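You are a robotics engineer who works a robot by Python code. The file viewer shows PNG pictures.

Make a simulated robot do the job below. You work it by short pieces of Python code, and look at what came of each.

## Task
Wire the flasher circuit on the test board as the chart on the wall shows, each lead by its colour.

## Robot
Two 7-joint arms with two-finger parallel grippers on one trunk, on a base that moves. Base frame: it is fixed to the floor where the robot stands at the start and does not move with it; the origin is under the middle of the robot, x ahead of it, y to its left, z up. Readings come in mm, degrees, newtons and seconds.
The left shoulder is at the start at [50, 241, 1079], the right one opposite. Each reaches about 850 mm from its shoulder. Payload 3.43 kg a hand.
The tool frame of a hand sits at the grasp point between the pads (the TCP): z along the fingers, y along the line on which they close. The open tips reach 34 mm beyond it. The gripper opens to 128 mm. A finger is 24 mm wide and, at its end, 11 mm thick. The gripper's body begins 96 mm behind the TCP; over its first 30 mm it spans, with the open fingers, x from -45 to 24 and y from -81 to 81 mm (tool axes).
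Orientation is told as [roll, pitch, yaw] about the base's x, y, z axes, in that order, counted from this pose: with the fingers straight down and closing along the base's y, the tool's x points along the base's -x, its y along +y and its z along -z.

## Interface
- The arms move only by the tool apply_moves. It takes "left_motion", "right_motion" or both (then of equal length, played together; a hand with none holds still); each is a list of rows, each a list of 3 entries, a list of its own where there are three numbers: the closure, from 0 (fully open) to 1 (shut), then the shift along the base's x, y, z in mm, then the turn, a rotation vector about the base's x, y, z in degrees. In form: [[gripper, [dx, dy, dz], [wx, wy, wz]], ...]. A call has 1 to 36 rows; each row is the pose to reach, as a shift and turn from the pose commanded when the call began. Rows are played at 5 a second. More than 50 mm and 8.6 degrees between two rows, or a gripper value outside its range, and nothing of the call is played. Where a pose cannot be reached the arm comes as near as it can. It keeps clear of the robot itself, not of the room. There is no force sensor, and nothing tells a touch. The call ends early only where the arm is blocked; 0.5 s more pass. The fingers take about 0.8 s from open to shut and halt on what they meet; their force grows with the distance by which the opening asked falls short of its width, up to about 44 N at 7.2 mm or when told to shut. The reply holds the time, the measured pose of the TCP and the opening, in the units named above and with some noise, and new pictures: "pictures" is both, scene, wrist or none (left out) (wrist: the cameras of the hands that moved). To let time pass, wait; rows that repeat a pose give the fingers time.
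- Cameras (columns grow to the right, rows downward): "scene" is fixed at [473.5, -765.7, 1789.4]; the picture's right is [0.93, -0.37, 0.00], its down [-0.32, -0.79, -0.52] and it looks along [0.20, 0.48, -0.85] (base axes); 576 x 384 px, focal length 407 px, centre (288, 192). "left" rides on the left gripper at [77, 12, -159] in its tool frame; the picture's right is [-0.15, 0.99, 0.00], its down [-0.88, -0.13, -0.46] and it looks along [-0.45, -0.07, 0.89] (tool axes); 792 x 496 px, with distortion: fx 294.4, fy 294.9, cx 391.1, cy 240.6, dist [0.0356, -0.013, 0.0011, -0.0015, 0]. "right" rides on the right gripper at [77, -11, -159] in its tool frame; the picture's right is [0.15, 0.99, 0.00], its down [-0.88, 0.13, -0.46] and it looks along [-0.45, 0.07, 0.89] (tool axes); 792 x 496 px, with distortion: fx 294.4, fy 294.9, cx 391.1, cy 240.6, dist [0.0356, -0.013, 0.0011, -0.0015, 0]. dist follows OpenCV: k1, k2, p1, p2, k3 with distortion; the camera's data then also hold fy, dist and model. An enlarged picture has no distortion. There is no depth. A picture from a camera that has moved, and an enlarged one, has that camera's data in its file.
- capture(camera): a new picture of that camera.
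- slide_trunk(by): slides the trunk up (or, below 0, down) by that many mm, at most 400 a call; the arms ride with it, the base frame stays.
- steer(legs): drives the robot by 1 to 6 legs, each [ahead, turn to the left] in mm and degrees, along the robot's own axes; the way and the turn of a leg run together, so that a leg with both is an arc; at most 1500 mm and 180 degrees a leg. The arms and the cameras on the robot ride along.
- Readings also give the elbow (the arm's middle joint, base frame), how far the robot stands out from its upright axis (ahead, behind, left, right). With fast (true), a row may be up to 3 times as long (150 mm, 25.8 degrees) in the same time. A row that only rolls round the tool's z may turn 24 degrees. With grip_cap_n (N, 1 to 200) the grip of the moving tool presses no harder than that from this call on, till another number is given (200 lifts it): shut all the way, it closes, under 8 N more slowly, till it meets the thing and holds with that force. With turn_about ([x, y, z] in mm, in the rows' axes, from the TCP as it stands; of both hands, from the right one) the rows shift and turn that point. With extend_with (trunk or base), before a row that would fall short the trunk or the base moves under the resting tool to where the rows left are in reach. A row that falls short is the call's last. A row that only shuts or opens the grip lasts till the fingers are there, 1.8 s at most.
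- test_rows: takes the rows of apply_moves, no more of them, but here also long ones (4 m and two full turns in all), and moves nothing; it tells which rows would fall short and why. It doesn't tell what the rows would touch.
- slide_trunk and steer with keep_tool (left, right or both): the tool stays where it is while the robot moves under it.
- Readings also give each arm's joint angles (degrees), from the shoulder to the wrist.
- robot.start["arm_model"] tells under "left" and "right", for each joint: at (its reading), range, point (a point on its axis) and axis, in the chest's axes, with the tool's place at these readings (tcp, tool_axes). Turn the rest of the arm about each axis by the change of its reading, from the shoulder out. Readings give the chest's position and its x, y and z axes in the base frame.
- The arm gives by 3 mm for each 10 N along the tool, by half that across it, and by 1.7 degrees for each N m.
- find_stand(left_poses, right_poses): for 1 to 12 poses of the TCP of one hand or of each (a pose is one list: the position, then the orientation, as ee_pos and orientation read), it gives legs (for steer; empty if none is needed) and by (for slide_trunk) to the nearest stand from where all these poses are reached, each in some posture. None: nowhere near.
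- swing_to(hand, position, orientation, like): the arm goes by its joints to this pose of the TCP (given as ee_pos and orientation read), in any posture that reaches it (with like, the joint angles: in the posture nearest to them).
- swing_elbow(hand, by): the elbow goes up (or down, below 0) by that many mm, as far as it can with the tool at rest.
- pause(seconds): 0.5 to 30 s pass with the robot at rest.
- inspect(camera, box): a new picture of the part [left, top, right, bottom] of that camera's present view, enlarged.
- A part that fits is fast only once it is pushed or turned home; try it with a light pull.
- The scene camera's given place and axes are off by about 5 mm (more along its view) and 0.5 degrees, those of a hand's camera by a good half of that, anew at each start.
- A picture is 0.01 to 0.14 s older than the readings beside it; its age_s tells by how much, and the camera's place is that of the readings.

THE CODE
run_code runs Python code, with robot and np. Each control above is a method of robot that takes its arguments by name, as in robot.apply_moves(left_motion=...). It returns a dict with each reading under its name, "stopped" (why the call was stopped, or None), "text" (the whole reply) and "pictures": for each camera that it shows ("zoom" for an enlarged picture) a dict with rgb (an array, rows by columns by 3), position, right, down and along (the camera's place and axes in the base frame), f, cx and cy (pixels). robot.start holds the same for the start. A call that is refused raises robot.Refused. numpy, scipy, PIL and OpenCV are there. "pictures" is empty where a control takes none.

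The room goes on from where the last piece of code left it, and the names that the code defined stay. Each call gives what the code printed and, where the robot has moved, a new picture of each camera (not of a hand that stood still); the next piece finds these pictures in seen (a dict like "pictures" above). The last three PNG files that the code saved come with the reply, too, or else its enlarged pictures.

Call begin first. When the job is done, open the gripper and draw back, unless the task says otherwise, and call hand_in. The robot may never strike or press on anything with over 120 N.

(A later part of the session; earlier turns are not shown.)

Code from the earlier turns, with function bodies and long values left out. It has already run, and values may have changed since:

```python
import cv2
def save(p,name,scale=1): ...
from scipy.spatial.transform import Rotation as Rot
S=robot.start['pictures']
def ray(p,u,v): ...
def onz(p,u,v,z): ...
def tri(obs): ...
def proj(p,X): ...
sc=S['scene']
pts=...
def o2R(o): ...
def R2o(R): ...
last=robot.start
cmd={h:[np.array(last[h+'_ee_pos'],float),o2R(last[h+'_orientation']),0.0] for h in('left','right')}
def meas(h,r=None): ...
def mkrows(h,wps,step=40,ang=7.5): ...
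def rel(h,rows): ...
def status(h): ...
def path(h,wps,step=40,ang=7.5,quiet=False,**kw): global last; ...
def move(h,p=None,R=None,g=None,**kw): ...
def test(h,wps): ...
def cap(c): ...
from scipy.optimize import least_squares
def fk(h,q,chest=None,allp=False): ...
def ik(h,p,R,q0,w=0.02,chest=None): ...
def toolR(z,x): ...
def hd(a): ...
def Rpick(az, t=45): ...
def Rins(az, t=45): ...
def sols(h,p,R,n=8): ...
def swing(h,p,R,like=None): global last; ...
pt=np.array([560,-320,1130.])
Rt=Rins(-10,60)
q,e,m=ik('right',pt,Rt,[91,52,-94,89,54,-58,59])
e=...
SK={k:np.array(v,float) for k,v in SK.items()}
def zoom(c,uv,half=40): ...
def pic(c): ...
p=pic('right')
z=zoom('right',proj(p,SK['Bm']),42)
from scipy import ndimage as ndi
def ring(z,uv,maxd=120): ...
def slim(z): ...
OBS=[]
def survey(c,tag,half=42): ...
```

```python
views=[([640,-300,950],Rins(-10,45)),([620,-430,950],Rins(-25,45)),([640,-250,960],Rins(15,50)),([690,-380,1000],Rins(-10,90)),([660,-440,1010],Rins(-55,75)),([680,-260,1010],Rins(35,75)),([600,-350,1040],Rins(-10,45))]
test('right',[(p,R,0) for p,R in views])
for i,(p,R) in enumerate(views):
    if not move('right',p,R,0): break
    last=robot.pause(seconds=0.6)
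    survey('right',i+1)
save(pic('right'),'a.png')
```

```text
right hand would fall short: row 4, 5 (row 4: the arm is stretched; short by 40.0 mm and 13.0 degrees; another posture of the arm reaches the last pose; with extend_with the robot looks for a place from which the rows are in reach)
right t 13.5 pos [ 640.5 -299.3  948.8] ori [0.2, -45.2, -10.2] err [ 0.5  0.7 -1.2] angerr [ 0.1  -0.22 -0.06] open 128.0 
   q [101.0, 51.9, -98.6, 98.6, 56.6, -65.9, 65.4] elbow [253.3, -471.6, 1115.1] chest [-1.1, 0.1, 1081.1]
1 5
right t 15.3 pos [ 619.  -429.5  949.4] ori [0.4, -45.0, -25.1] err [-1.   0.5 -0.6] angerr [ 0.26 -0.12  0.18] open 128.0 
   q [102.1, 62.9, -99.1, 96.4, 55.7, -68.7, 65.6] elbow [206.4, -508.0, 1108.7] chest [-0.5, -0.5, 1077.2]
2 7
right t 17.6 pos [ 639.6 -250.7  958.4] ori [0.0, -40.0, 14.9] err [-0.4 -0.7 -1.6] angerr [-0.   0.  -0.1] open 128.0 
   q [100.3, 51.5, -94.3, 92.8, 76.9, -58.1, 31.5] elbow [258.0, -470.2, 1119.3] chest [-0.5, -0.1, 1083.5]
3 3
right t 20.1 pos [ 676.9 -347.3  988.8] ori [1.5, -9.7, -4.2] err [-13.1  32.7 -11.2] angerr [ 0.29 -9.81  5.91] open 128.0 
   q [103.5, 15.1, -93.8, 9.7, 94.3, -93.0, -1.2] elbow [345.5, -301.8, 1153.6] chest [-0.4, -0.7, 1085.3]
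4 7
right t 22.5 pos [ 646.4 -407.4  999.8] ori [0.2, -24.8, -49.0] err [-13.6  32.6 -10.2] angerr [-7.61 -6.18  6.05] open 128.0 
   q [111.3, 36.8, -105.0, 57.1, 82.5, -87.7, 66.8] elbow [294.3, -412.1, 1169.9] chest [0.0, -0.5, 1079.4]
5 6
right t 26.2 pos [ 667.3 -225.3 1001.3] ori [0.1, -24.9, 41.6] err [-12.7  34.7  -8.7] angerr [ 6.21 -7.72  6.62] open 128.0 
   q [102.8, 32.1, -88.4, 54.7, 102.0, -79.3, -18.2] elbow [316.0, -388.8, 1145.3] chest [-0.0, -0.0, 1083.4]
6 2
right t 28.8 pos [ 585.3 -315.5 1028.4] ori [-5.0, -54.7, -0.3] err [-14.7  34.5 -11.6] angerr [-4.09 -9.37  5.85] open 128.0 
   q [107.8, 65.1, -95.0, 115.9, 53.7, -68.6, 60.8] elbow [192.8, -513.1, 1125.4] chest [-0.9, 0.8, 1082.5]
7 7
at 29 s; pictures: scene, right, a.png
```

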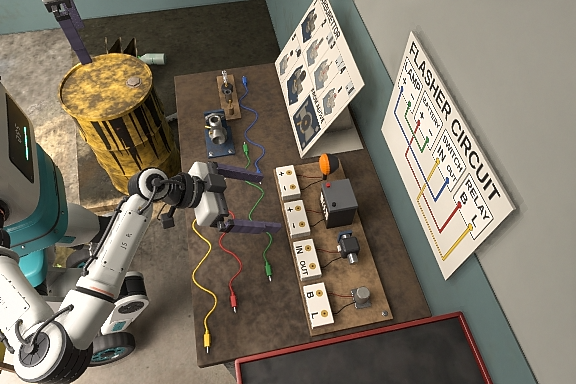

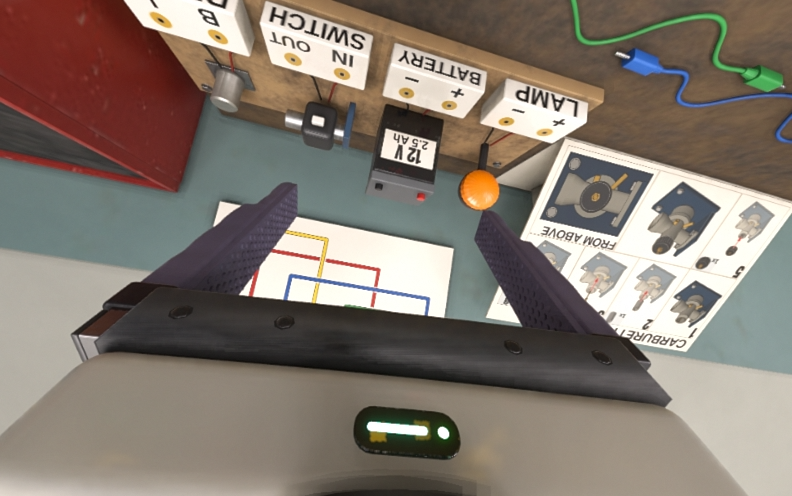

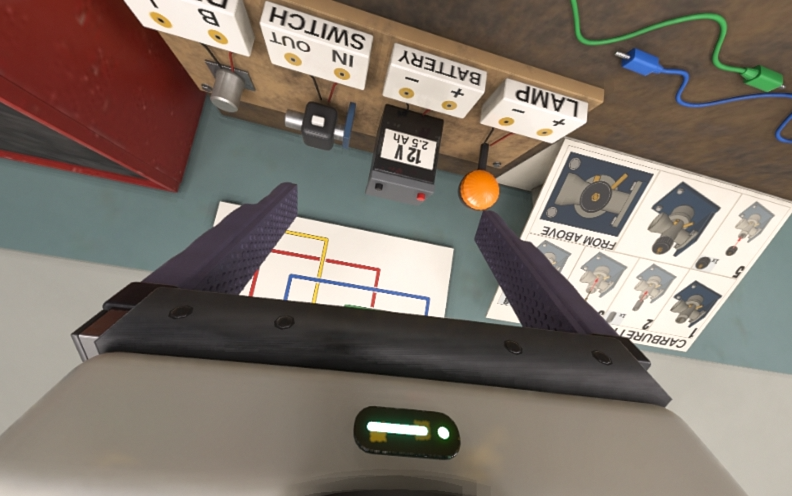

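```python
def sync(h): cmd[h][0],cmd[h][1]=meas(h)
sync('right')
def path(h,wps,step=40,ang=7.5,quiet=False,tol=6,**kw):
    global last
    rows=mkrows(h,wps,step,ang)
    while rows:
        ch,rows=rows[:36],rows[36:]
        last=robot.apply_moves(**{h+'_motion':rel(h,ch)},**kw)
        cmd[h]=list(ch[-1])
        p,R=meas(h)
        short=('short' in last['text'])
        if last['stopped'] or short:
            print('STOPPED',last['stopped']); print(last['text']); status(h)
            cmd[h]=[p,R,ch[-1][2]]
            return False
        if np.linalg.norm(p-cmd[h][0])>tol or np.degrees(Rot.from_matrix(R@cmd[h][1].T).magnitude())>2.5:
            print('OFF',last['text']); status(h); return False
    if not quiet: status(h)
    return True
def corr(cam,d):
    Rc=np.c_[cam['right'],cam['down'],cam['along']]
    U,_,Vt=np.linalg.svd(Rc);Rc=U@Vt
    c=dict(cam); c['position']=np.array(cam['position'])+Rc@d[:3]
    Rn=Rc@Rot.from_rotvec(np.radians(d[3:6])).as_matrix()
    c['right'],c['down'],c['along']=Rn.T
    return c
KS=list(SK)
tags=sorted({o['tag'] for o in OBS if o['c']=='right'})
def resid(x,show=False):
    dr=x[:6];ds=x[6:12];X=x[12:36].reshape(8,3);pv=x[36:].reshape(-1,6);r=[]
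    for o in OBS:
        if o['c']=='right': c=corr(o['cam'],dr+pv[tags.index(o['tag'])])
        else: c=corr(o['cam'],ds)
        P=X[KS.index(o['k'])];e=(proj(c,P)-o['uv'])*np.linalg.norm(P-c['position'])/c['f']
        if show: print(o['tag'],o['k'],e)
        r+=list(e/0.15)
    r+=list(dr[:3]/3)+list(dr[3:]/0.3)+list(ds[:3]/6)+list(ds[3:]/0.5)+list((pv[:,:3]/0.4).ravel())+list((pv[:,3:]/0.1).ravel())+list((X[:,2]-X[:,2].mean())/0.05)
    return np.array(r)
x0=np.r_[np.zeros(12),np.array([SK[k] for k in KS]).ravel(),np.zeros(6*len(tags))]
s=least_squares(resid,x0,loss='soft_l1');x=s.x
sd=np.sqrt(np.diag(np.linalg.inv(s.jac.T@s.jac)))
print(x[:6],sd[:6]);print(x[6:12],sd[6:12]);print(x[12:36].reshape(8,3),sd[12:15]);print(x[36:].reshape(-1,6));resid(x,True);
```

```text
[ 0.99 -1.65 -1.3  -0.17  0.24  0.13] [0.75 1.16 0.96 0.16 0.15 0.1 ]
[ 1.41 -0.04 14.18  0.73  0.07  0.  ] [4.96 5.07 4.8  0.27 0.27 0.23]
[[ 722.19 -165.75  858.48]
 [ 713.5  -212.71  858.49]
 [ 701.14 -279.26  858.48]
 [ 692.46 -326.23  858.49]
 [ 680.18 -392.74  858.46]
 [ 671.44 -439.55  858.49]
 [ 659.14 -505.92  858.49]
 [ 650.47 -552.72  858.49]] [1.02 1.12 1.18]
[[-0.04 -1.03  0.56  0.1   0.02  0.08]
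 [-0.31  0.68 -0.55 -0.11 -0.03 -0.09]
 [ 0.43 -0.26 -0.1   0.1   0.04  0.01]
 [-0.52  0.21 -0.17 -0.06 -0.09 -0.04]
 [-0.3  -0.1  -0.01  0.03 -0.03 -0.1 ]
 [ 0.12  0.18 -0.16 -0.03  0.03  0.05]
 [ 0.25 -0.03  0.04  0.01  0.07  0.03]
 [ 0.3   0.    0.73 -0.05  0.    0.06]]
0 Lp [-0.04  0.01]
0 Lm [ 0.05 -0.  ]
0 Bp [-0.   -0.01]
0 Bm [-0.03 -0.01]
0 IN [-0.09  0.01]
0 OUT [-0.02 -0.02]
0 B [0.05 0.01]
0 L [ 0.05 -0.03]
s Lp [-0.07 -0.11]
s Lm [ 9.57 38.33]
s Bp [-0.02 -0.05]
s Bm [-0.01  0.  ]
s IN [-11.07 -44.41]
s OUT [0.01 0.06]
s B [0.05 0.04]
s L [0.03 0.03]
1 Lp [ 0.04 -0.02]
1 Lm [0.06 0.01]
1 Bp [-0.06  0.03]
1 Bm [-0.02  0.  ]
1 IN [-0.07  0.03]
2 Lm [-0.02  0.03]
2 Bp [ 0.01 -0.05]
2 Bm [ 0.02 -0.02]
2 IN [ 0.03 -0.01]
2 OUT [0.03 0.06]
2 B [ 0.   -0.02]
2 L [-0.02 -0.01]
3 Lp [0.07 0.03]
3 Lm [ 0.   -0.03]
3 Bp [-0.14  0.02]
4 Lp [ 0.01 -0.02]
4 Lm [ 0.03 -0.01]
4 Bp [-0.02 -0.01]
4 Bm [-0.03  0.01]
4 IN [-0.07  0.03]
4 OUT [0.02 0.01]
4 B [ 0.02 -0.01]
5 Bp [ 0.02 -0.01]
5 Bm [0.02 0.02]
5 IN [-0.01  0.03]
5 OUT [ 0.01 -0.03]
5 B [-0.04  0.01]
5 L [0.01 0.  ]
6 Lp [-0.05 -0.02]
6 Lm [0.08 0.01]
7 Lp [-0.11 -0.03]
7 Lm [ 0.01 -0.01]
7 Bp [0.07 0.03]
7 Bm [ 0.03 -0.01]
7 IN [-0.    0.06]
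7 OUT [ 0.01 -0.01]
7 B [ 0.01 -0.02]
at 29 s; pictures: none, as the robot has not moved
```

```python
OBS=[o for o in OBS if not(o['tag']=='s' and o['k'] in('Lm','IN'))]
s=least_squares(resid,x);x=s.x
CAL=dict(right=x[:6].copy(),scene=x[6:12].copy(),left=np.zeros(6))
SK={k:x[12:36].reshape(8,3)[i].copy() for i,k in enumerate(KS)};print(CAL,SK)
def pic(c): return corr(robot.capture(camera=c)['pictures'][c],CAL[c])
_z=zoom
def zoom(c,uv,half=42):
    W,H=(576,384) if c=='scene' else (792,496)
    hw=half*W/H
    u=min(max(uv[0],hw),W-hw);v=min(max(uv[1],half),H-half)
    return corr(robot.inspect(camera=c,box=[int(round(u-hw)),int(round(v-half)),int(round(u+hw)),int(round(v+half))])['pictures']['zoom'],CAL[c])
def look(c,X,half=None):
    half=half or (32 if c=='scene' else 42)
    return zoom(c,proj(pic(c),X),half)
scc=corr(sc,CAL['scene'])
for k,v in pts.items(): print(k,onz(scc,*v,822))
g=onz(scc,*pts['gR'],822)
wp=[([590,-340,1000],Rins(-50,60),0),(g+[5,25,110],Rpick(-100),0.6)]
test('right',wp)
```

```text
{'right': array([ 1.17, -0.99, -2.45, -0.16,  0.16,  0.06]), 'scene': array([ 0.82, -5.65,  1.91,  0.45,  0.14, -0.08]), 'left': array([0., 0., 0., 0., 0., 0.])} {'Lp': array([ 723.64, -164.48,  857.39]), 'Lm': array([ 714.93, -211.87,  857.39]), 'Bp': array([ 702.51, -278.97,  857.39]), 'Bm': array([ 693.78, -326.39,  857.39]), 'IN': array([ 681.41, -393.56,  857.39]), 'OUT': array([ 672.67, -440.95,  857.39]), 'B': array([ 660.29, -508.16,  857.39]), 'L': array([ 651.56, -555.64,  857.39])}
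yR [ 384.18 -502.24  822.  ]
yL [ 481.6 -122.6  822. ]
rR [ 470.   -437.22  822.  ]
rL [533.33 -55.57 822.  ]
gR [ 574.33 -391.69  822.  ]
gL [645.31 -13.99 822.  ]
bR [ 648.23 -120.63  822.  ]
bL [732.95 262.88 822.  ]
c1 [ 350.4  -548.21  822.  ]
c2 [519.56 374.47 822.  ]
c3 [ 892.43 -646.25  822.  ]
carb [580.31  70.55 822.  ]
tray1 [661.4  328.17 822.  ]
tray2 [672.07 112.98 822.  ]
chart1 [ 789.38 -112.03  822.  ]
chart2 [859.88 291.67 822.  ]
every row is in reach
at 29 s; pictures: scene
```

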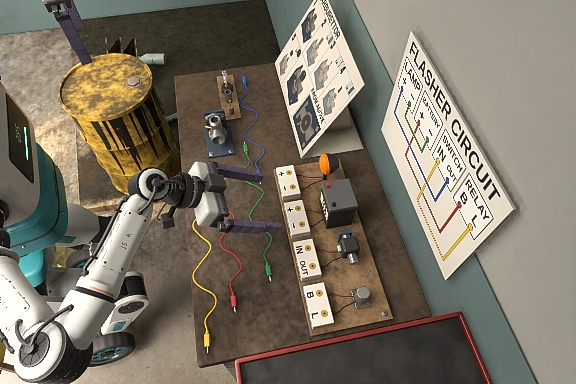

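```python
wp=[([560,-330,1000],Rins(30,85),0.6),(g+[5,25,110],Rpick(-100),0.6)]
test('right',wp)
path('right',wp)
last=robot.pause(seconds=0.6)
z1=look('right',g); save(z1,'a.png',1.5)
```

```text
every row is in reach
right t 33.4 pos [ 579.5 -364.4  931.5] ori [0.1, 45.2, 79.9] err [ 0.17  2.29 -0.5 ] angerr [-0.18  0.1  -0.17] open 51.0 
   q [103.5, 20.1, -117.3, 54.7, 78.4, -108.4, -53.3] elbow [339.6, -329.2, 1144.5] chest [0.3, -1.8, 1082.6]
at 34 s; pictures: scene, right, a.png
```

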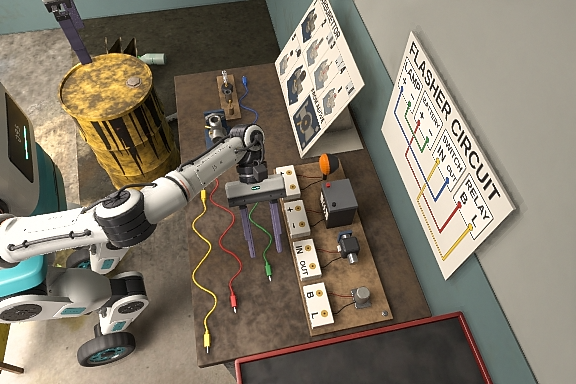

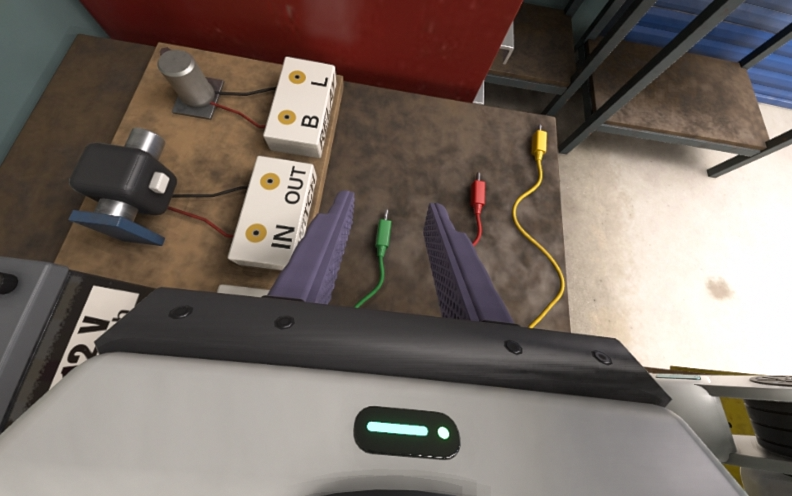

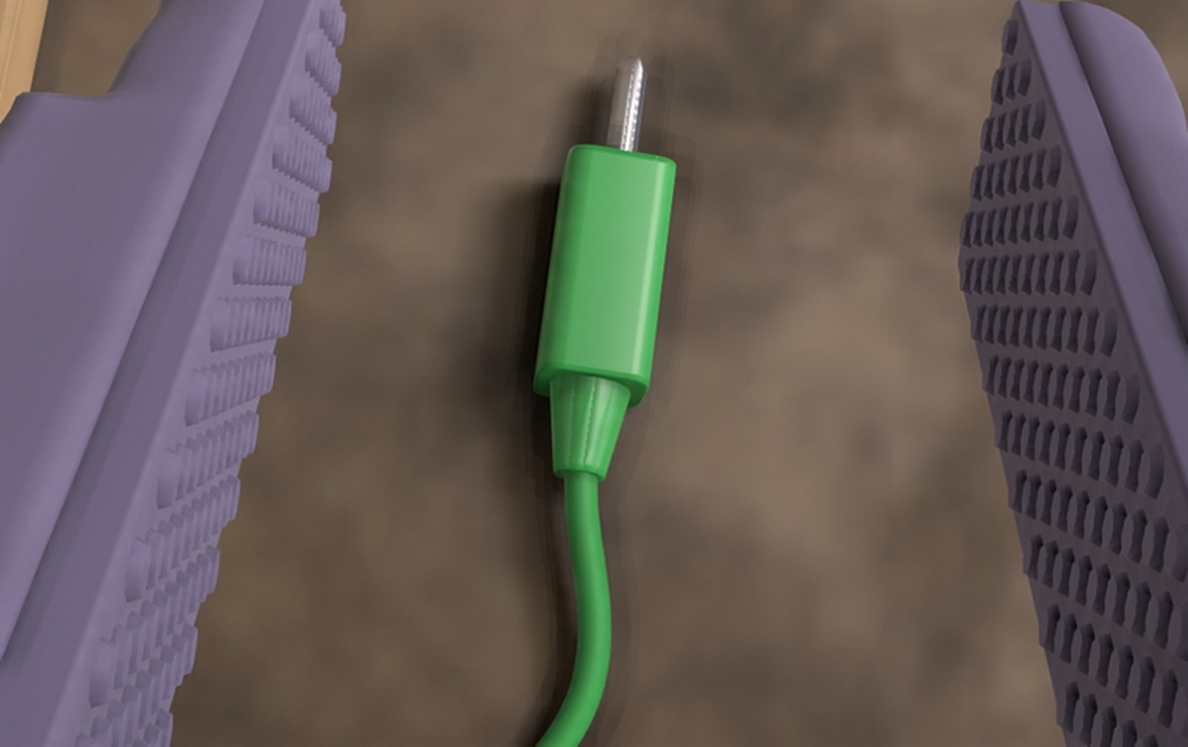

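```python
def zoomraw(c,uv,half=42):
    W,H=(576,384) if c=='scene' else (792,496)
    hw=half*W/H
    u=min(max(uv[0],hw),W-hw);v=min(max(uv[1],half),H-half)
    return robot.inspect(camera=c,box=[int(round(u-hw)),int(round(v-half)),int(round(u+hw)),int(round(v+half))])['pictures']['zoom']
def survey(c,tag,half=42,keys=None):
    p=pic(c);n=[]
    W,H=(576,384) if c=='scene' else (792,496)
    for k,X in SK.items():
        if keys and k not in keys: continue
        uv=proj(p,X)
        if not(15<uv[0]<W-15 and 15<uv[1]<H-15): continue
        z=zoomraw(c,uv,half); zc=corr(z,CAL[c]); b=ring(z,proj(zc,X),50)
        if b: OBS.append(dict(c=c,tag=tag,k=k,cam=slim(z),uv=b[1],ax=b[2]));n.append((k,onz(zc,*b[1],X[2])-X))
    print(tag,n)
survey('right',8,keys=['IN','OUT','B','L'])
z2=look('scene',g,20); save(z2,'a.png',2)
```

```text
8 [('IN', array([ 0.31, -2.32,  0.  ])), ('OUT', array([ 0.22, -2.61,  0.  ])), ('B', array([ 0.11, -3.03,  0.  ])), ('L', array([-0.03, -3.35,  0.  ]))]
at 34 s; pictures: a.png
```

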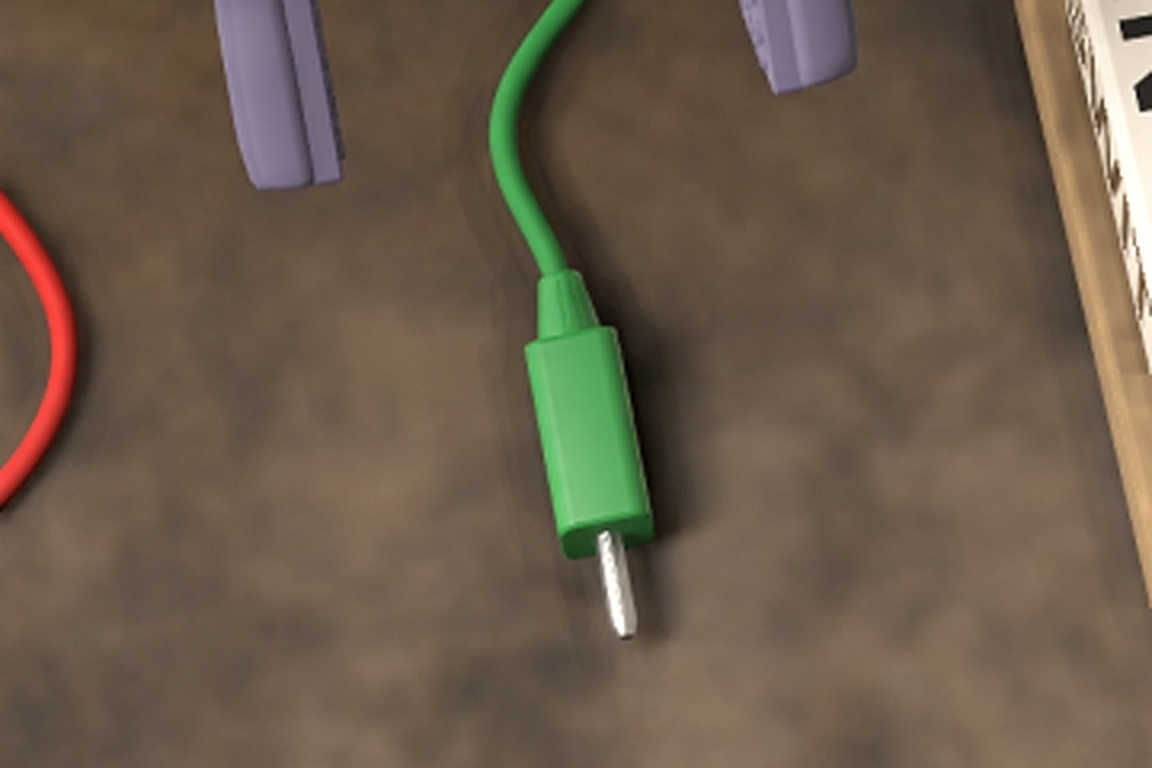

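```python
Ps=[]
for i in range(8):
    last=robot.pause(seconds=0.5); p=robot.capture(camera='right')['pictures']['right']
    Ps.append(np.r_[last['right_ee_pos'],last['right_orientation'],p['position'],p['along']*1000]); 
Ps=np.array(Ps);print(Ps);print(Ps.mean(0),Ps.std(0))
survey('right',9,keys=['IN','OUT','B','L'])
```

```text
[[ 579.7 -364.4  931.7   -0.2   44.9   79.8  601.6 -310.1 1098.3 -118.5
  -294.2 -948.4]
 [ 579.7 -364.4  931.6   -0.2   44.9   79.8  601.6 -310.2 1098.3 -118.5
  -294.1 -948.4]
 [ 579.7 -364.4  931.6   -0.2   44.9   79.8  601.6 -310.1 1098.3 -118.6
  -294.2 -948.4]
 [ 579.7 -364.3  931.6   -0.2   44.9   79.8  601.6 -310.1 1098.3 -118.5
  -294.2 -948.4]
 [ 579.7 -364.3  931.6   -0.2   44.9   79.8  601.6 -310.1 1098.3 -118.5
  -294.2 -948.4]
 [ 579.7 -364.3  931.6   -0.2   44.9   79.8  601.6 -310.1 1098.3 -118.5
  -294.2 -948.4]
 [ 579.7 -364.3  931.6   -0.2   44.9   79.8  601.6 -310.1 1098.3 -118.5
  -294.2 -948.4]
 [ 579.7 -364.3  931.6   -0.2   44.9   79.8  601.6 -310.1 1098.3 -118.5
  -294.2 -948.4]]
[ 579.7  -364.34  931.61   -0.2    44.9    79.8   601.6  -310.11 1098.3
 -118.51 -294.19 -948.4 ] [0.   0.05 0.03 0.   0.   0.   0.   0.03 0.   0.03 0.03 0.  ]
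9 [('IN', array([ 0.35, -2.35,  0.  ])), ('OUT', array([ 0.27, -2.65,  0.  ])), ('B', array([ 0.14, -3.1 ,  0.  ])), ('L', array([ 0.01, -3.42,  0.  ]))]
at 38 s; pictures: scene, 141_zoom.png, 142_zoom.png, 143_zoom.png
```

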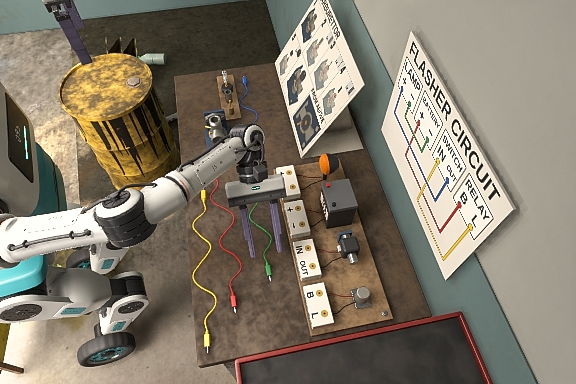

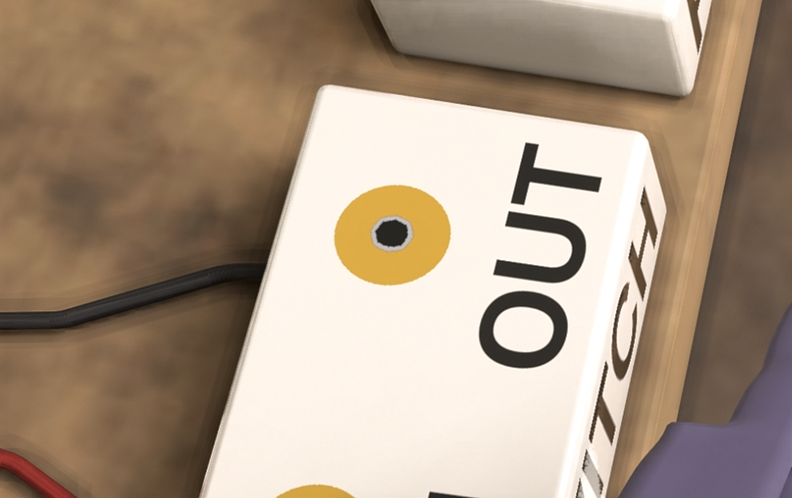

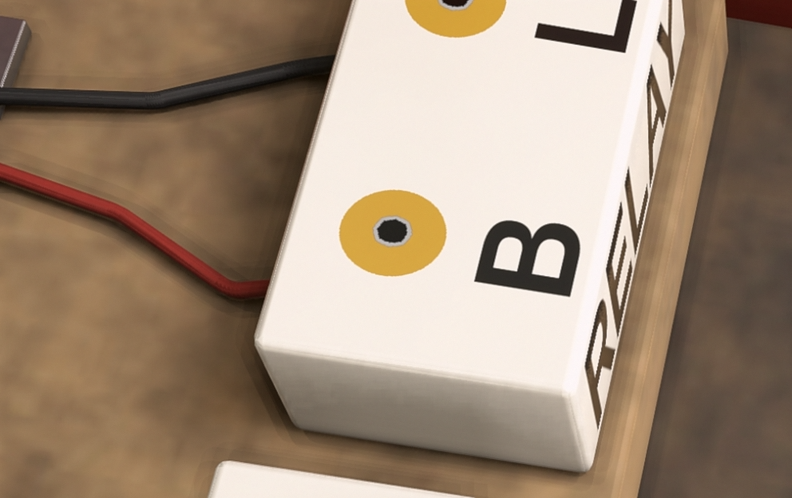

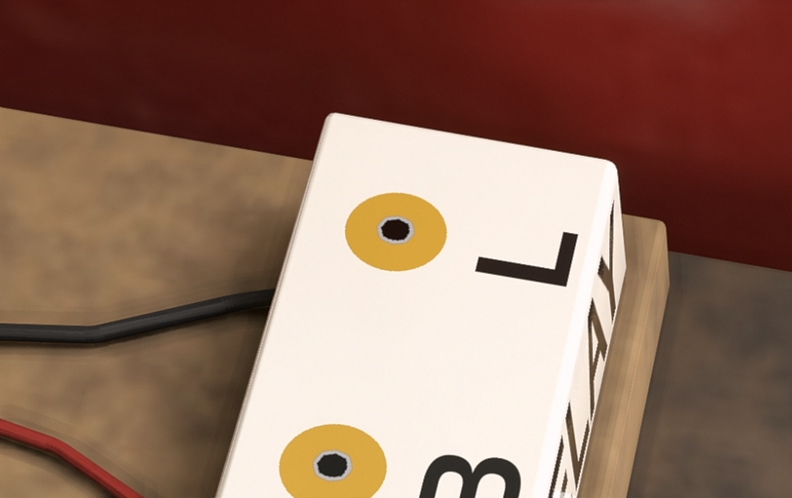

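```python
OBS=[o for o in OBS if o['tag']!=9]
def refit(show=True):
    global SK,PV,tags
    tags=sorted({o['tag'] for o in OBS if o['c']=='right'})
    def resid(x):
        dr=x[:6];ds=x[6:12];X=x[12:36].reshape(8,3);pv=x[36:].reshape(-1,6);r=[];cache={}
        for o in OBS:
            c=corr(o['cam'],dr+pv[tags.index(o['tag'])] if o['c']=='right' else ds)
            P=X[KS.index(o['k'])];e=(proj(c,P)-o['uv'])*np.linalg.norm(P-c['position'])/c['f']
            r+=list(e/0.08)
        r+=list(dr[:3]/3)+list(dr[3:]/0.3)+list(ds[:3]/6)+list(ds[3:]/0.5)+list((pv[:,:3]/0.9).ravel())+list((pv[:,3:]/0.15).ravel())+list((X[:,2]-X[:,2].mean())/0.05)
        r+=[(np.linalg.norm(X[2*i]-X[2*i+1])-48)/0.3 for i in range(4)]
        return np.array(r)
    x0=np.r_[CAL['right'],CAL['scene'],np.array([SK[k] for k in KS]).ravel(),np.zeros(6*len(tags))]
    s=least_squares(resid,x0);x=s.x;sd=np.sqrt(np.diag(np.linalg.inv(s.jac.T@s.jac)))
    CAL['right']=x[:6].copy();CAL['scene']=x[6:12].copy();SK={k:x[12:36].reshape(8,3)[i].copy() for i,k in enumerate(KS)};PV=x[36:].reshape(-1,6)
    if show: print(x[:6],sd[:6]);print(x[6:12],sd[6:12]);print(x[12:36].reshape(8,3),sd[12:15]);print(PV,s.cost, np.linalg.norm(np.diff(x[12:36].reshape(8,3),axis=0),axis=1))
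oldCAL={k:v.copy() for k,v in CAL.items()}
refit()
z1c=corr(z1,CAL['right']+PV[-1]-oldCAL['right']);z2c=corr(z2,CAL['scene']-oldCAL['scene'])
T=lambda a,b:tri([(z1c,a[0]/1.5,a[1]/1.5),(z2c,b[0]/2,b[1]/2)])
tip=T((633,58),(626,637));print('tip',tip)
rear=T((581,471),(560,275));print('relief end',rear)
fr=T((624,148),(604,516));print('top front',fr)
bk=T((590,366),(568,334));print('top back',bk)
print(np.linalg.norm(tip[0]-rear[0]),np.linalg.norm(fr[0]-bk[0]))
zt=tip[0][2]
print(np.linalg.norm(onz(z1c,551/1.5,270/1.5,zt+3)-onz(z1c,663/1.5,280/1.5,zt+3)), np.linalg.norm(onz(z1c,612/1.5,110/1.5,zt)-onz(z1c,645/1.5,113/1.5,zt)))
p,R=meas('right');pp=robot.capture(camera='right')['pictures']['right'];print(R.T@(pp['position']-p))
```

```text
[ 0.83 -0.11 -2.29 -0.15  0.13  0.06] [0.75 0.9  0.89 0.12 0.12 0.09]
[ 0.84 -5.69  3.38  0.46  0.15 -0.05] [4.81 4.12 2.62 0.22 0.25 0.2 ]
[[ 723.64 -165.34  858.67]
 [ 714.94 -212.6   858.66]
 [ 702.51 -279.54  858.67]
 [ 693.78 -326.84  858.68]
 [ 681.4  -393.83  858.66]
 [ 672.65 -441.1   858.66]
 [ 660.27 -508.12  858.67]
 [ 651.52 -555.43  858.67]] [0.93 0.96 1.04]
[[-0.32 -0.85  0.23  0.09  0.03  0.09]
 [-0.34  0.51 -0.14 -0.07  0.03 -0.06]
 [ 0.07 -0.6   0.05  0.08  0.    0.02]
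 [-0.59  0.14 -0.34 -0.02 -0.03 -0.03]
 [-0.49  0.03 -0.66  0.02 -0.02 -0.08]
 [ 0.56  0.53 -0.3  -0.07  0.02  0.05]
 [ 0.38 -0.19  0.08  0.02  0.03  0.04]
 [ 0.72  0.08  0.73 -0.04 -0.04  0.03]
 [ 0.09  0.34  0.14 -0.06  0.01 -0.04]] 8.989794461552194 [48.05 68.09 48.09 68.13 48.07 68.16 48.11]
tip (array([ 568.32, -426.74,  824.73]), array([0.1, 0.1]))
relief end (array([ 577.46, -377.98,  826.26]), array([0.23, 0.23]))
top front (array([ 570.8 , -413.06,  831.65]), array([0.04, 0.04]))
top back (array([ 575.64, -388.15,  831.22]), array([0.38, 0.38]))
49.635758714504554 25.38342716805414
12.41005551929616 3.7759435350016464
[  77.14  -12.51 -158.43]
at 38 s; pictures: none, as the robot has not moved
```

```python
PAIRS=[]
def settle(h='right',t=0.5):
    global last
    last=robot.pause(seconds=t); c=robot.capture(camera=h)['pictures'][h]
    p,R=meas(h);Rc=np.c_[c['right'],c['down'],c['along']]
    if h=='right': PAIRS.append((R.T@(c['position']-p),R.T@Rc))
    return c
for c,p_,o_ in [(S['right'],robot.start['right_ee_pos'],robot.start['right_orientation'])]:
    R=o2R(o_);PAIRS.append((R.T@(c['position']-np.array(p_)),R.T@np.c_[c['right'],c['down'],c['along']]))
move('right',g=0.0);settle()
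za=zoom('right',(280,215));zb=zoom('right',(495,235));save(za,'a.png',1.5);save(zb,'b.png',1.5)
np.set_printoptions(precision=4);print(PAIRS);np.set_printoptions(precision=2)
```

```text
right t 39.2 pos [ 579.7 -364.4  931.6] ori [-0.2, 44.9, 79.8] err [ 0.37  2.29 -0.4 ] angerr [ 0.07 -0.16 -0.06] open 127.7 
   q [103.6, 20.1, -117.2, 54.7, 78.5, -108.3, -53.2] elbow [339.6, -329.2, 1144.5] chest [0.4, -1.8, 1082.6]
[(array([  77.5809,  -10.7617, -156.819 ]), array([[ 0.1467, -0.8803, -0.4511],
       [ 0.9891,  0.1318,  0.0646],
       [ 0.0025, -0.4557,  0.8901]])), (array([  77.1365,  -12.509 , -158.4286]), array([[ 0.1487, -0.8808, -0.4495],
       [ 0.9889,  0.1324,  0.0676],
       [-0.0001, -0.4545,  0.8908]]))]
at 40 s; pictures: scene, right, a.png, b.png
```

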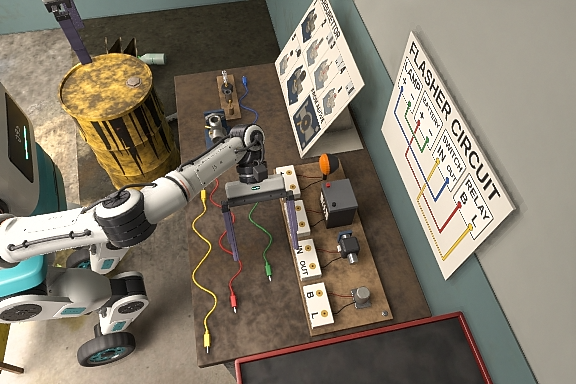

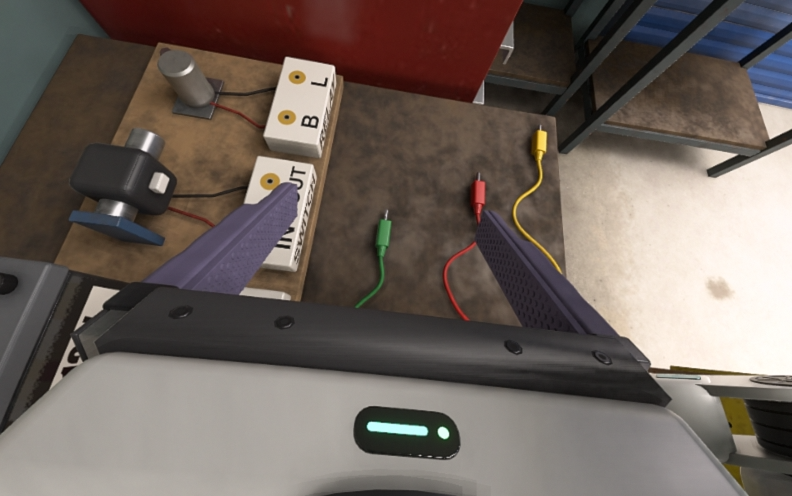

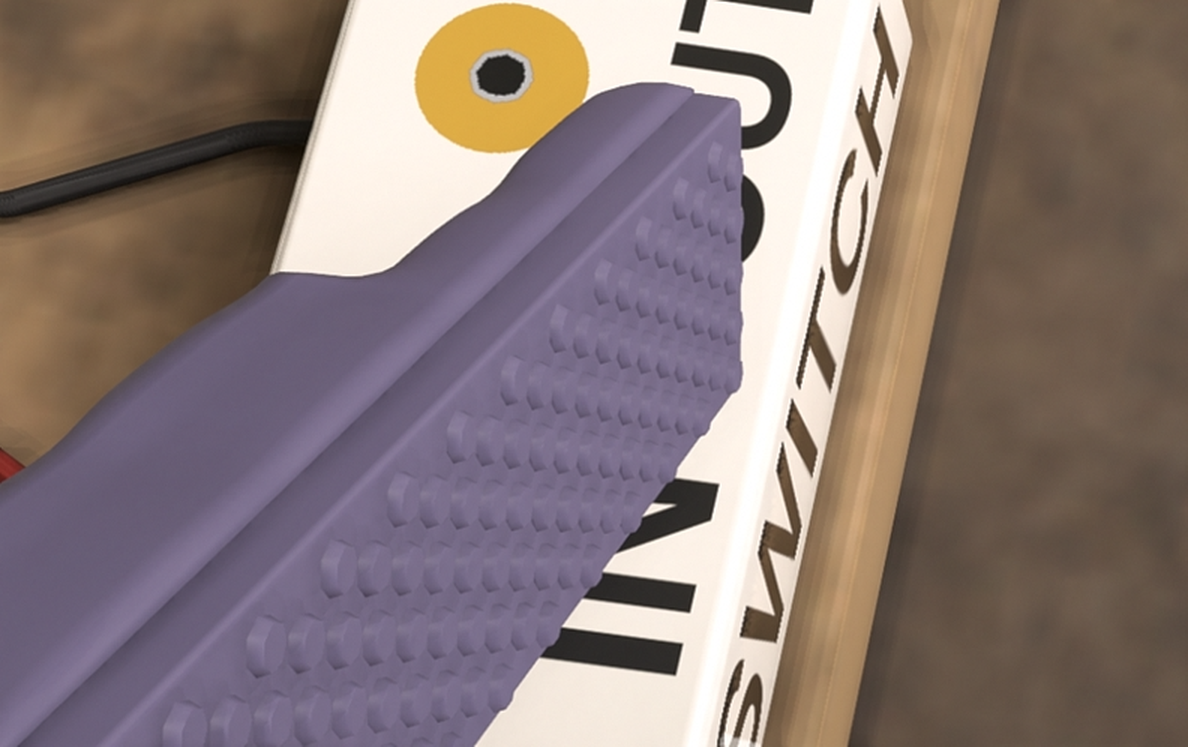

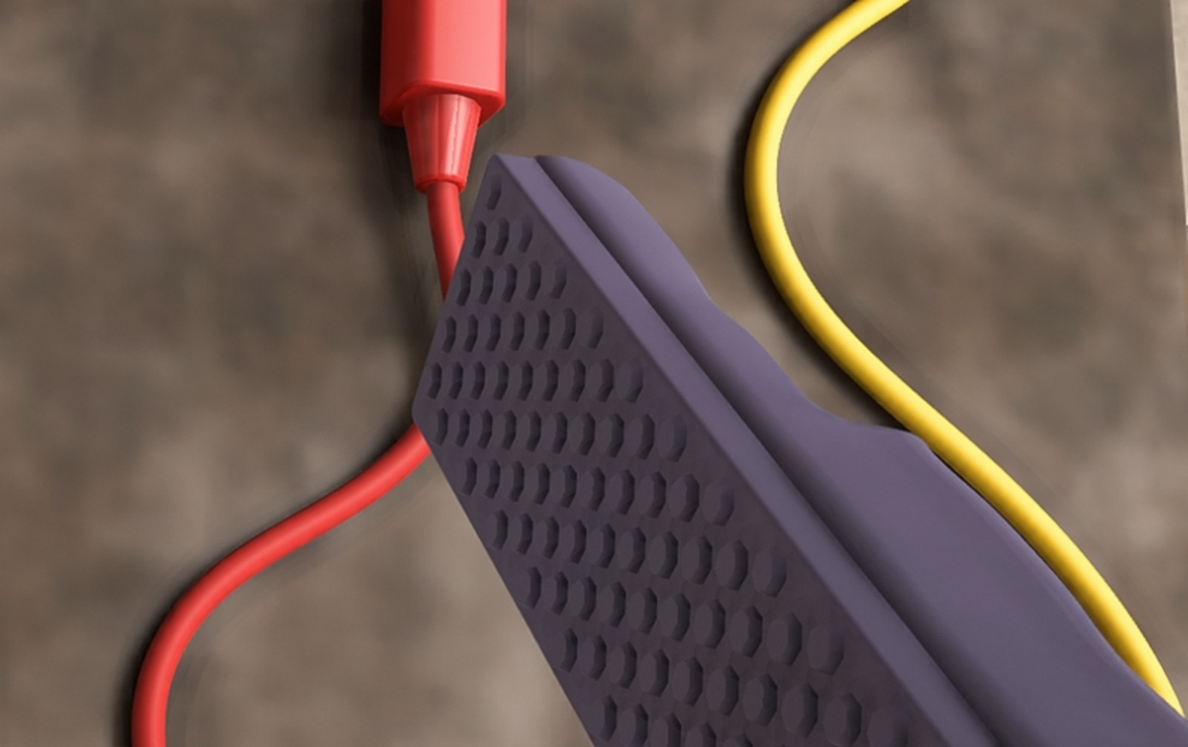

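```python
MP=np.array([77,-11.4,-159.]);al=-MP*np.array([1,1,0]);
a_=np.array([-0.4505,0.0667,0.8903]);a_/=np.linalg.norm(a_);r_=np.array([0.1465,0.9892,0]);r_-=a_*(r_@a_);r_/=np.linalg.norm(r_)
MR=np.c_[r_,np.cross(a_,r_),a_]
def tcp_from(craw):
    Rc=np.c_[craw['right'],craw['down'],craw['along']];U,_,Vt=np.linalg.svd(Rc);R=U@Vt@MR.T
    return craw['position']-R@MP,R
craw=robot.capture(camera='right')['pictures']['right']
p,R=tcp_from(craw);print(p,R2o(R),cmd['right'][0],R2o(cmd['right'][1]))
for zz,uvs in[(za,[(739,100),(741,390),(110,700)]),(zb,[(497,155),(412,412),(950,740),(590,740)])]:
    for uv in uvs:
        o,d=ray(zz,uv[0]/1.5,uv[1]/1.5);o=R.T@(o-p);d=R.T@d
        yy=np.sign(d[1]*10+o[1]*0)*64.3 if False else (-64.3 if zz is za else 64.3)
        print(o+d*(yy-o[1])/d[1], o+d*(34-o[2])/d[2])
```

```text
[ 580.51 -365.14  931.37] [-0.08 44.96 79.98] [ 579.33 -366.69  932.  ] [ 0. 45. 80.]
[ 12.47 -64.3   33.05] [ 12.15 -64.56  34.  ]
[-11.78 -64.3   33.86] [-11.85 -64.34  34.  ]
[ 14.57 -64.3  -62.92] [ -48.37 -117.23   34.  ]
[13.43 64.3  30.43] [12.22 65.7  34.  ]
[-9.82 64.3  31.45] [-10.99  65.3   34.  ]
[ 13.64  64.3  -50.6 ] [-35.88 121.81  34.  ]
[-10.23  64.3  -15.75] [-40.53  90.    34.  ]
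at 40 s; pictures: none, as the robot has not moved
```

```python
ZT=819.0;ZA=825.3
def grasp_pose(tip,az,back=34.5,clear=1.8,t=45):
    R=Rpick(az,t);apex=np.array([tip[0],tip[1],ZT+clear])-hd(az)*back
    return apex-R@np.array([-12,0.5,34.]),R
def az_of(tip,rear): d=tip-rear; return np.degrees(np.arctan2(d[1],d[0]))
def truepose(h='right'):
    return tcp_from(robot.capture(camera=h)['pictures'][h])
tipw=tip[0];az=az_of(tip[0],rear[0]);print(az)
gp,gR=grasp_pose(tipw,az);print(gp)
move('right',gp+[0,0,20],gR,0.72,step=25);settle()
p,R=truepose();print(p-cmd['right'][0],Rot.from_matrix(R@gR.T).as_rotvec(degrees=True))
z1=look('right',tipw-hd(az)*25); save(z1,'a.png',1.5)
z2=look('scene',tipw-hd(az)*25,24); save(z2,'b.png',2)
print(proj(z1,tip[0])*1.5,proj(z1,rear[0])*1.5)
```

```text
-100.6159891307507
[ 578.03 -377.64  853.33]
right t 40.9 pos [ 578.8 -377.1  874.9] ori [-0.1, 45.0, 79.3] err [0.77 0.54 1.57] angerr [-0.01 -0.07 -0.01] open 36.2 
   q [97.6, 21.2, -117.3, 54.5, 76.2, -104.2, -50.2] elbow [346.3, -335.6, 1114.4] chest [0.4, -1.8, 1082.6]
[-0.11  1.35  1.36] [-0.03 -0.16  0.03]
[618.63 120.54] [560.85 628.74]
at 41 s; pictures: scene, right, a.png, b.png
```

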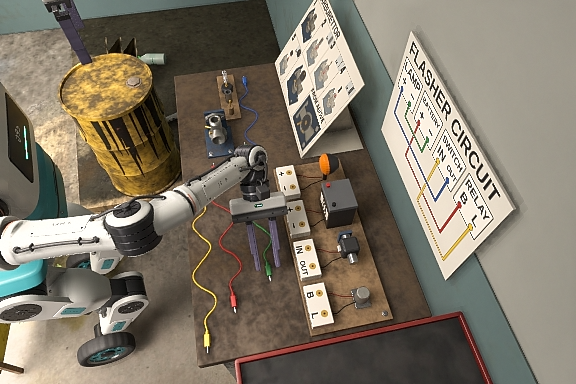

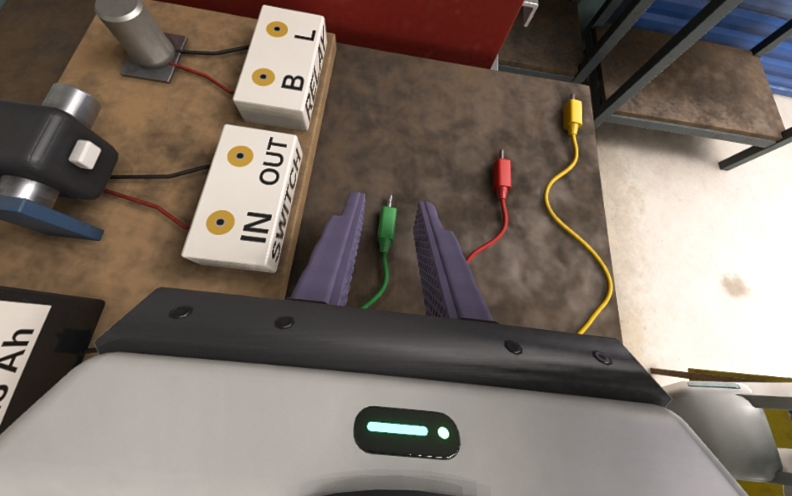

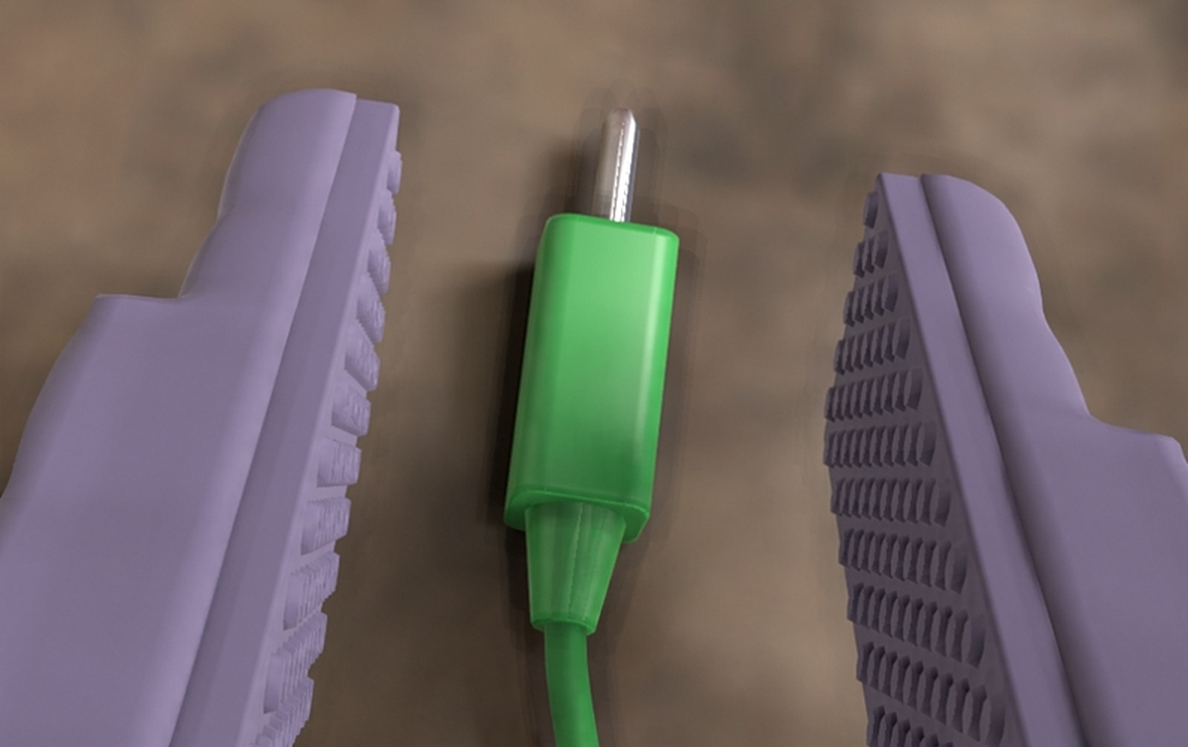

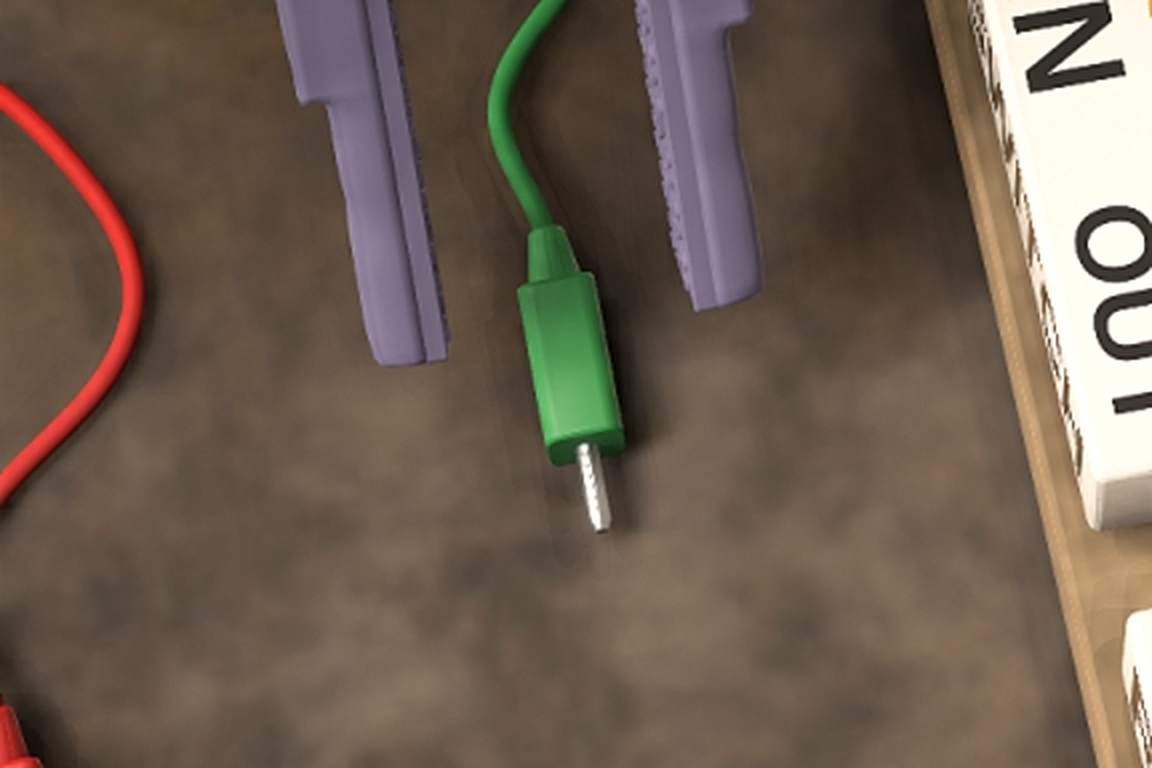

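```python
def tsync(h='right'):
    settle(h); p,R=truepose(h); d=p-cmd[h][0]; cmd[h][0],cmd[h][1]=p,R; return d
tsync()
tipw=onz(z1,622/1.5,108/1.5,ZA);rw=onz(z1,565/1.5,622/1.5,ZA+0.5);az=az_of(tipw,rw);print(tipw,az)
gp,gR=grasp_pose(tipw,az)
move('right',gp,gR,step=7);settle();print(truepose()[0]-gp)
z1=look('right',tipw-hd(az)*22); save(z1,'a.png',1.5)
move('right',g=1.0);settle();print(last['right_opening'])
z1=look('right',tipw-hd(az)*22); save(z1,'b.png',1.5)
z2=look('scene',tipw-hd(az)*25,24); save(z2,'c.png',2)
```

```text
[ 567.98 -427.73  825.3 ] -100.43069277485245
right t 43.7 pos [ 578.8 -379.   852.8] ori [0.0, 44.9, 79.7] err [ 1.26 -0.41 -0.53] angerr [ 0.1  -0.02  0.13] open 36.2 
   q [95.5, 20.9, -118.3, 53.9, 76.2, -101.7, -49.4] elbow [347.7, -335.4, 1109.2] chest [-1.0, 0.2, 1085.0]
[ 1.15  2.05 -1.91]
right t 45.0 pos [ 576.4 -378.6  852.6] ori [0.1, 44.8, 79.8] err [-1.14 -0.01 -0.73] angerr [0.21 0.03 0.16] open 10.4 
   q [95.5, 21.0, -118.3, 54.0, 76.2, -101.7, -49.4] elbow [345.1, -337.2, 1104.2] chest [-1.0, 0.1, 1085.0]
10.4
at 46 s; pictures: scene, right, a.png, b.png, c.png
```

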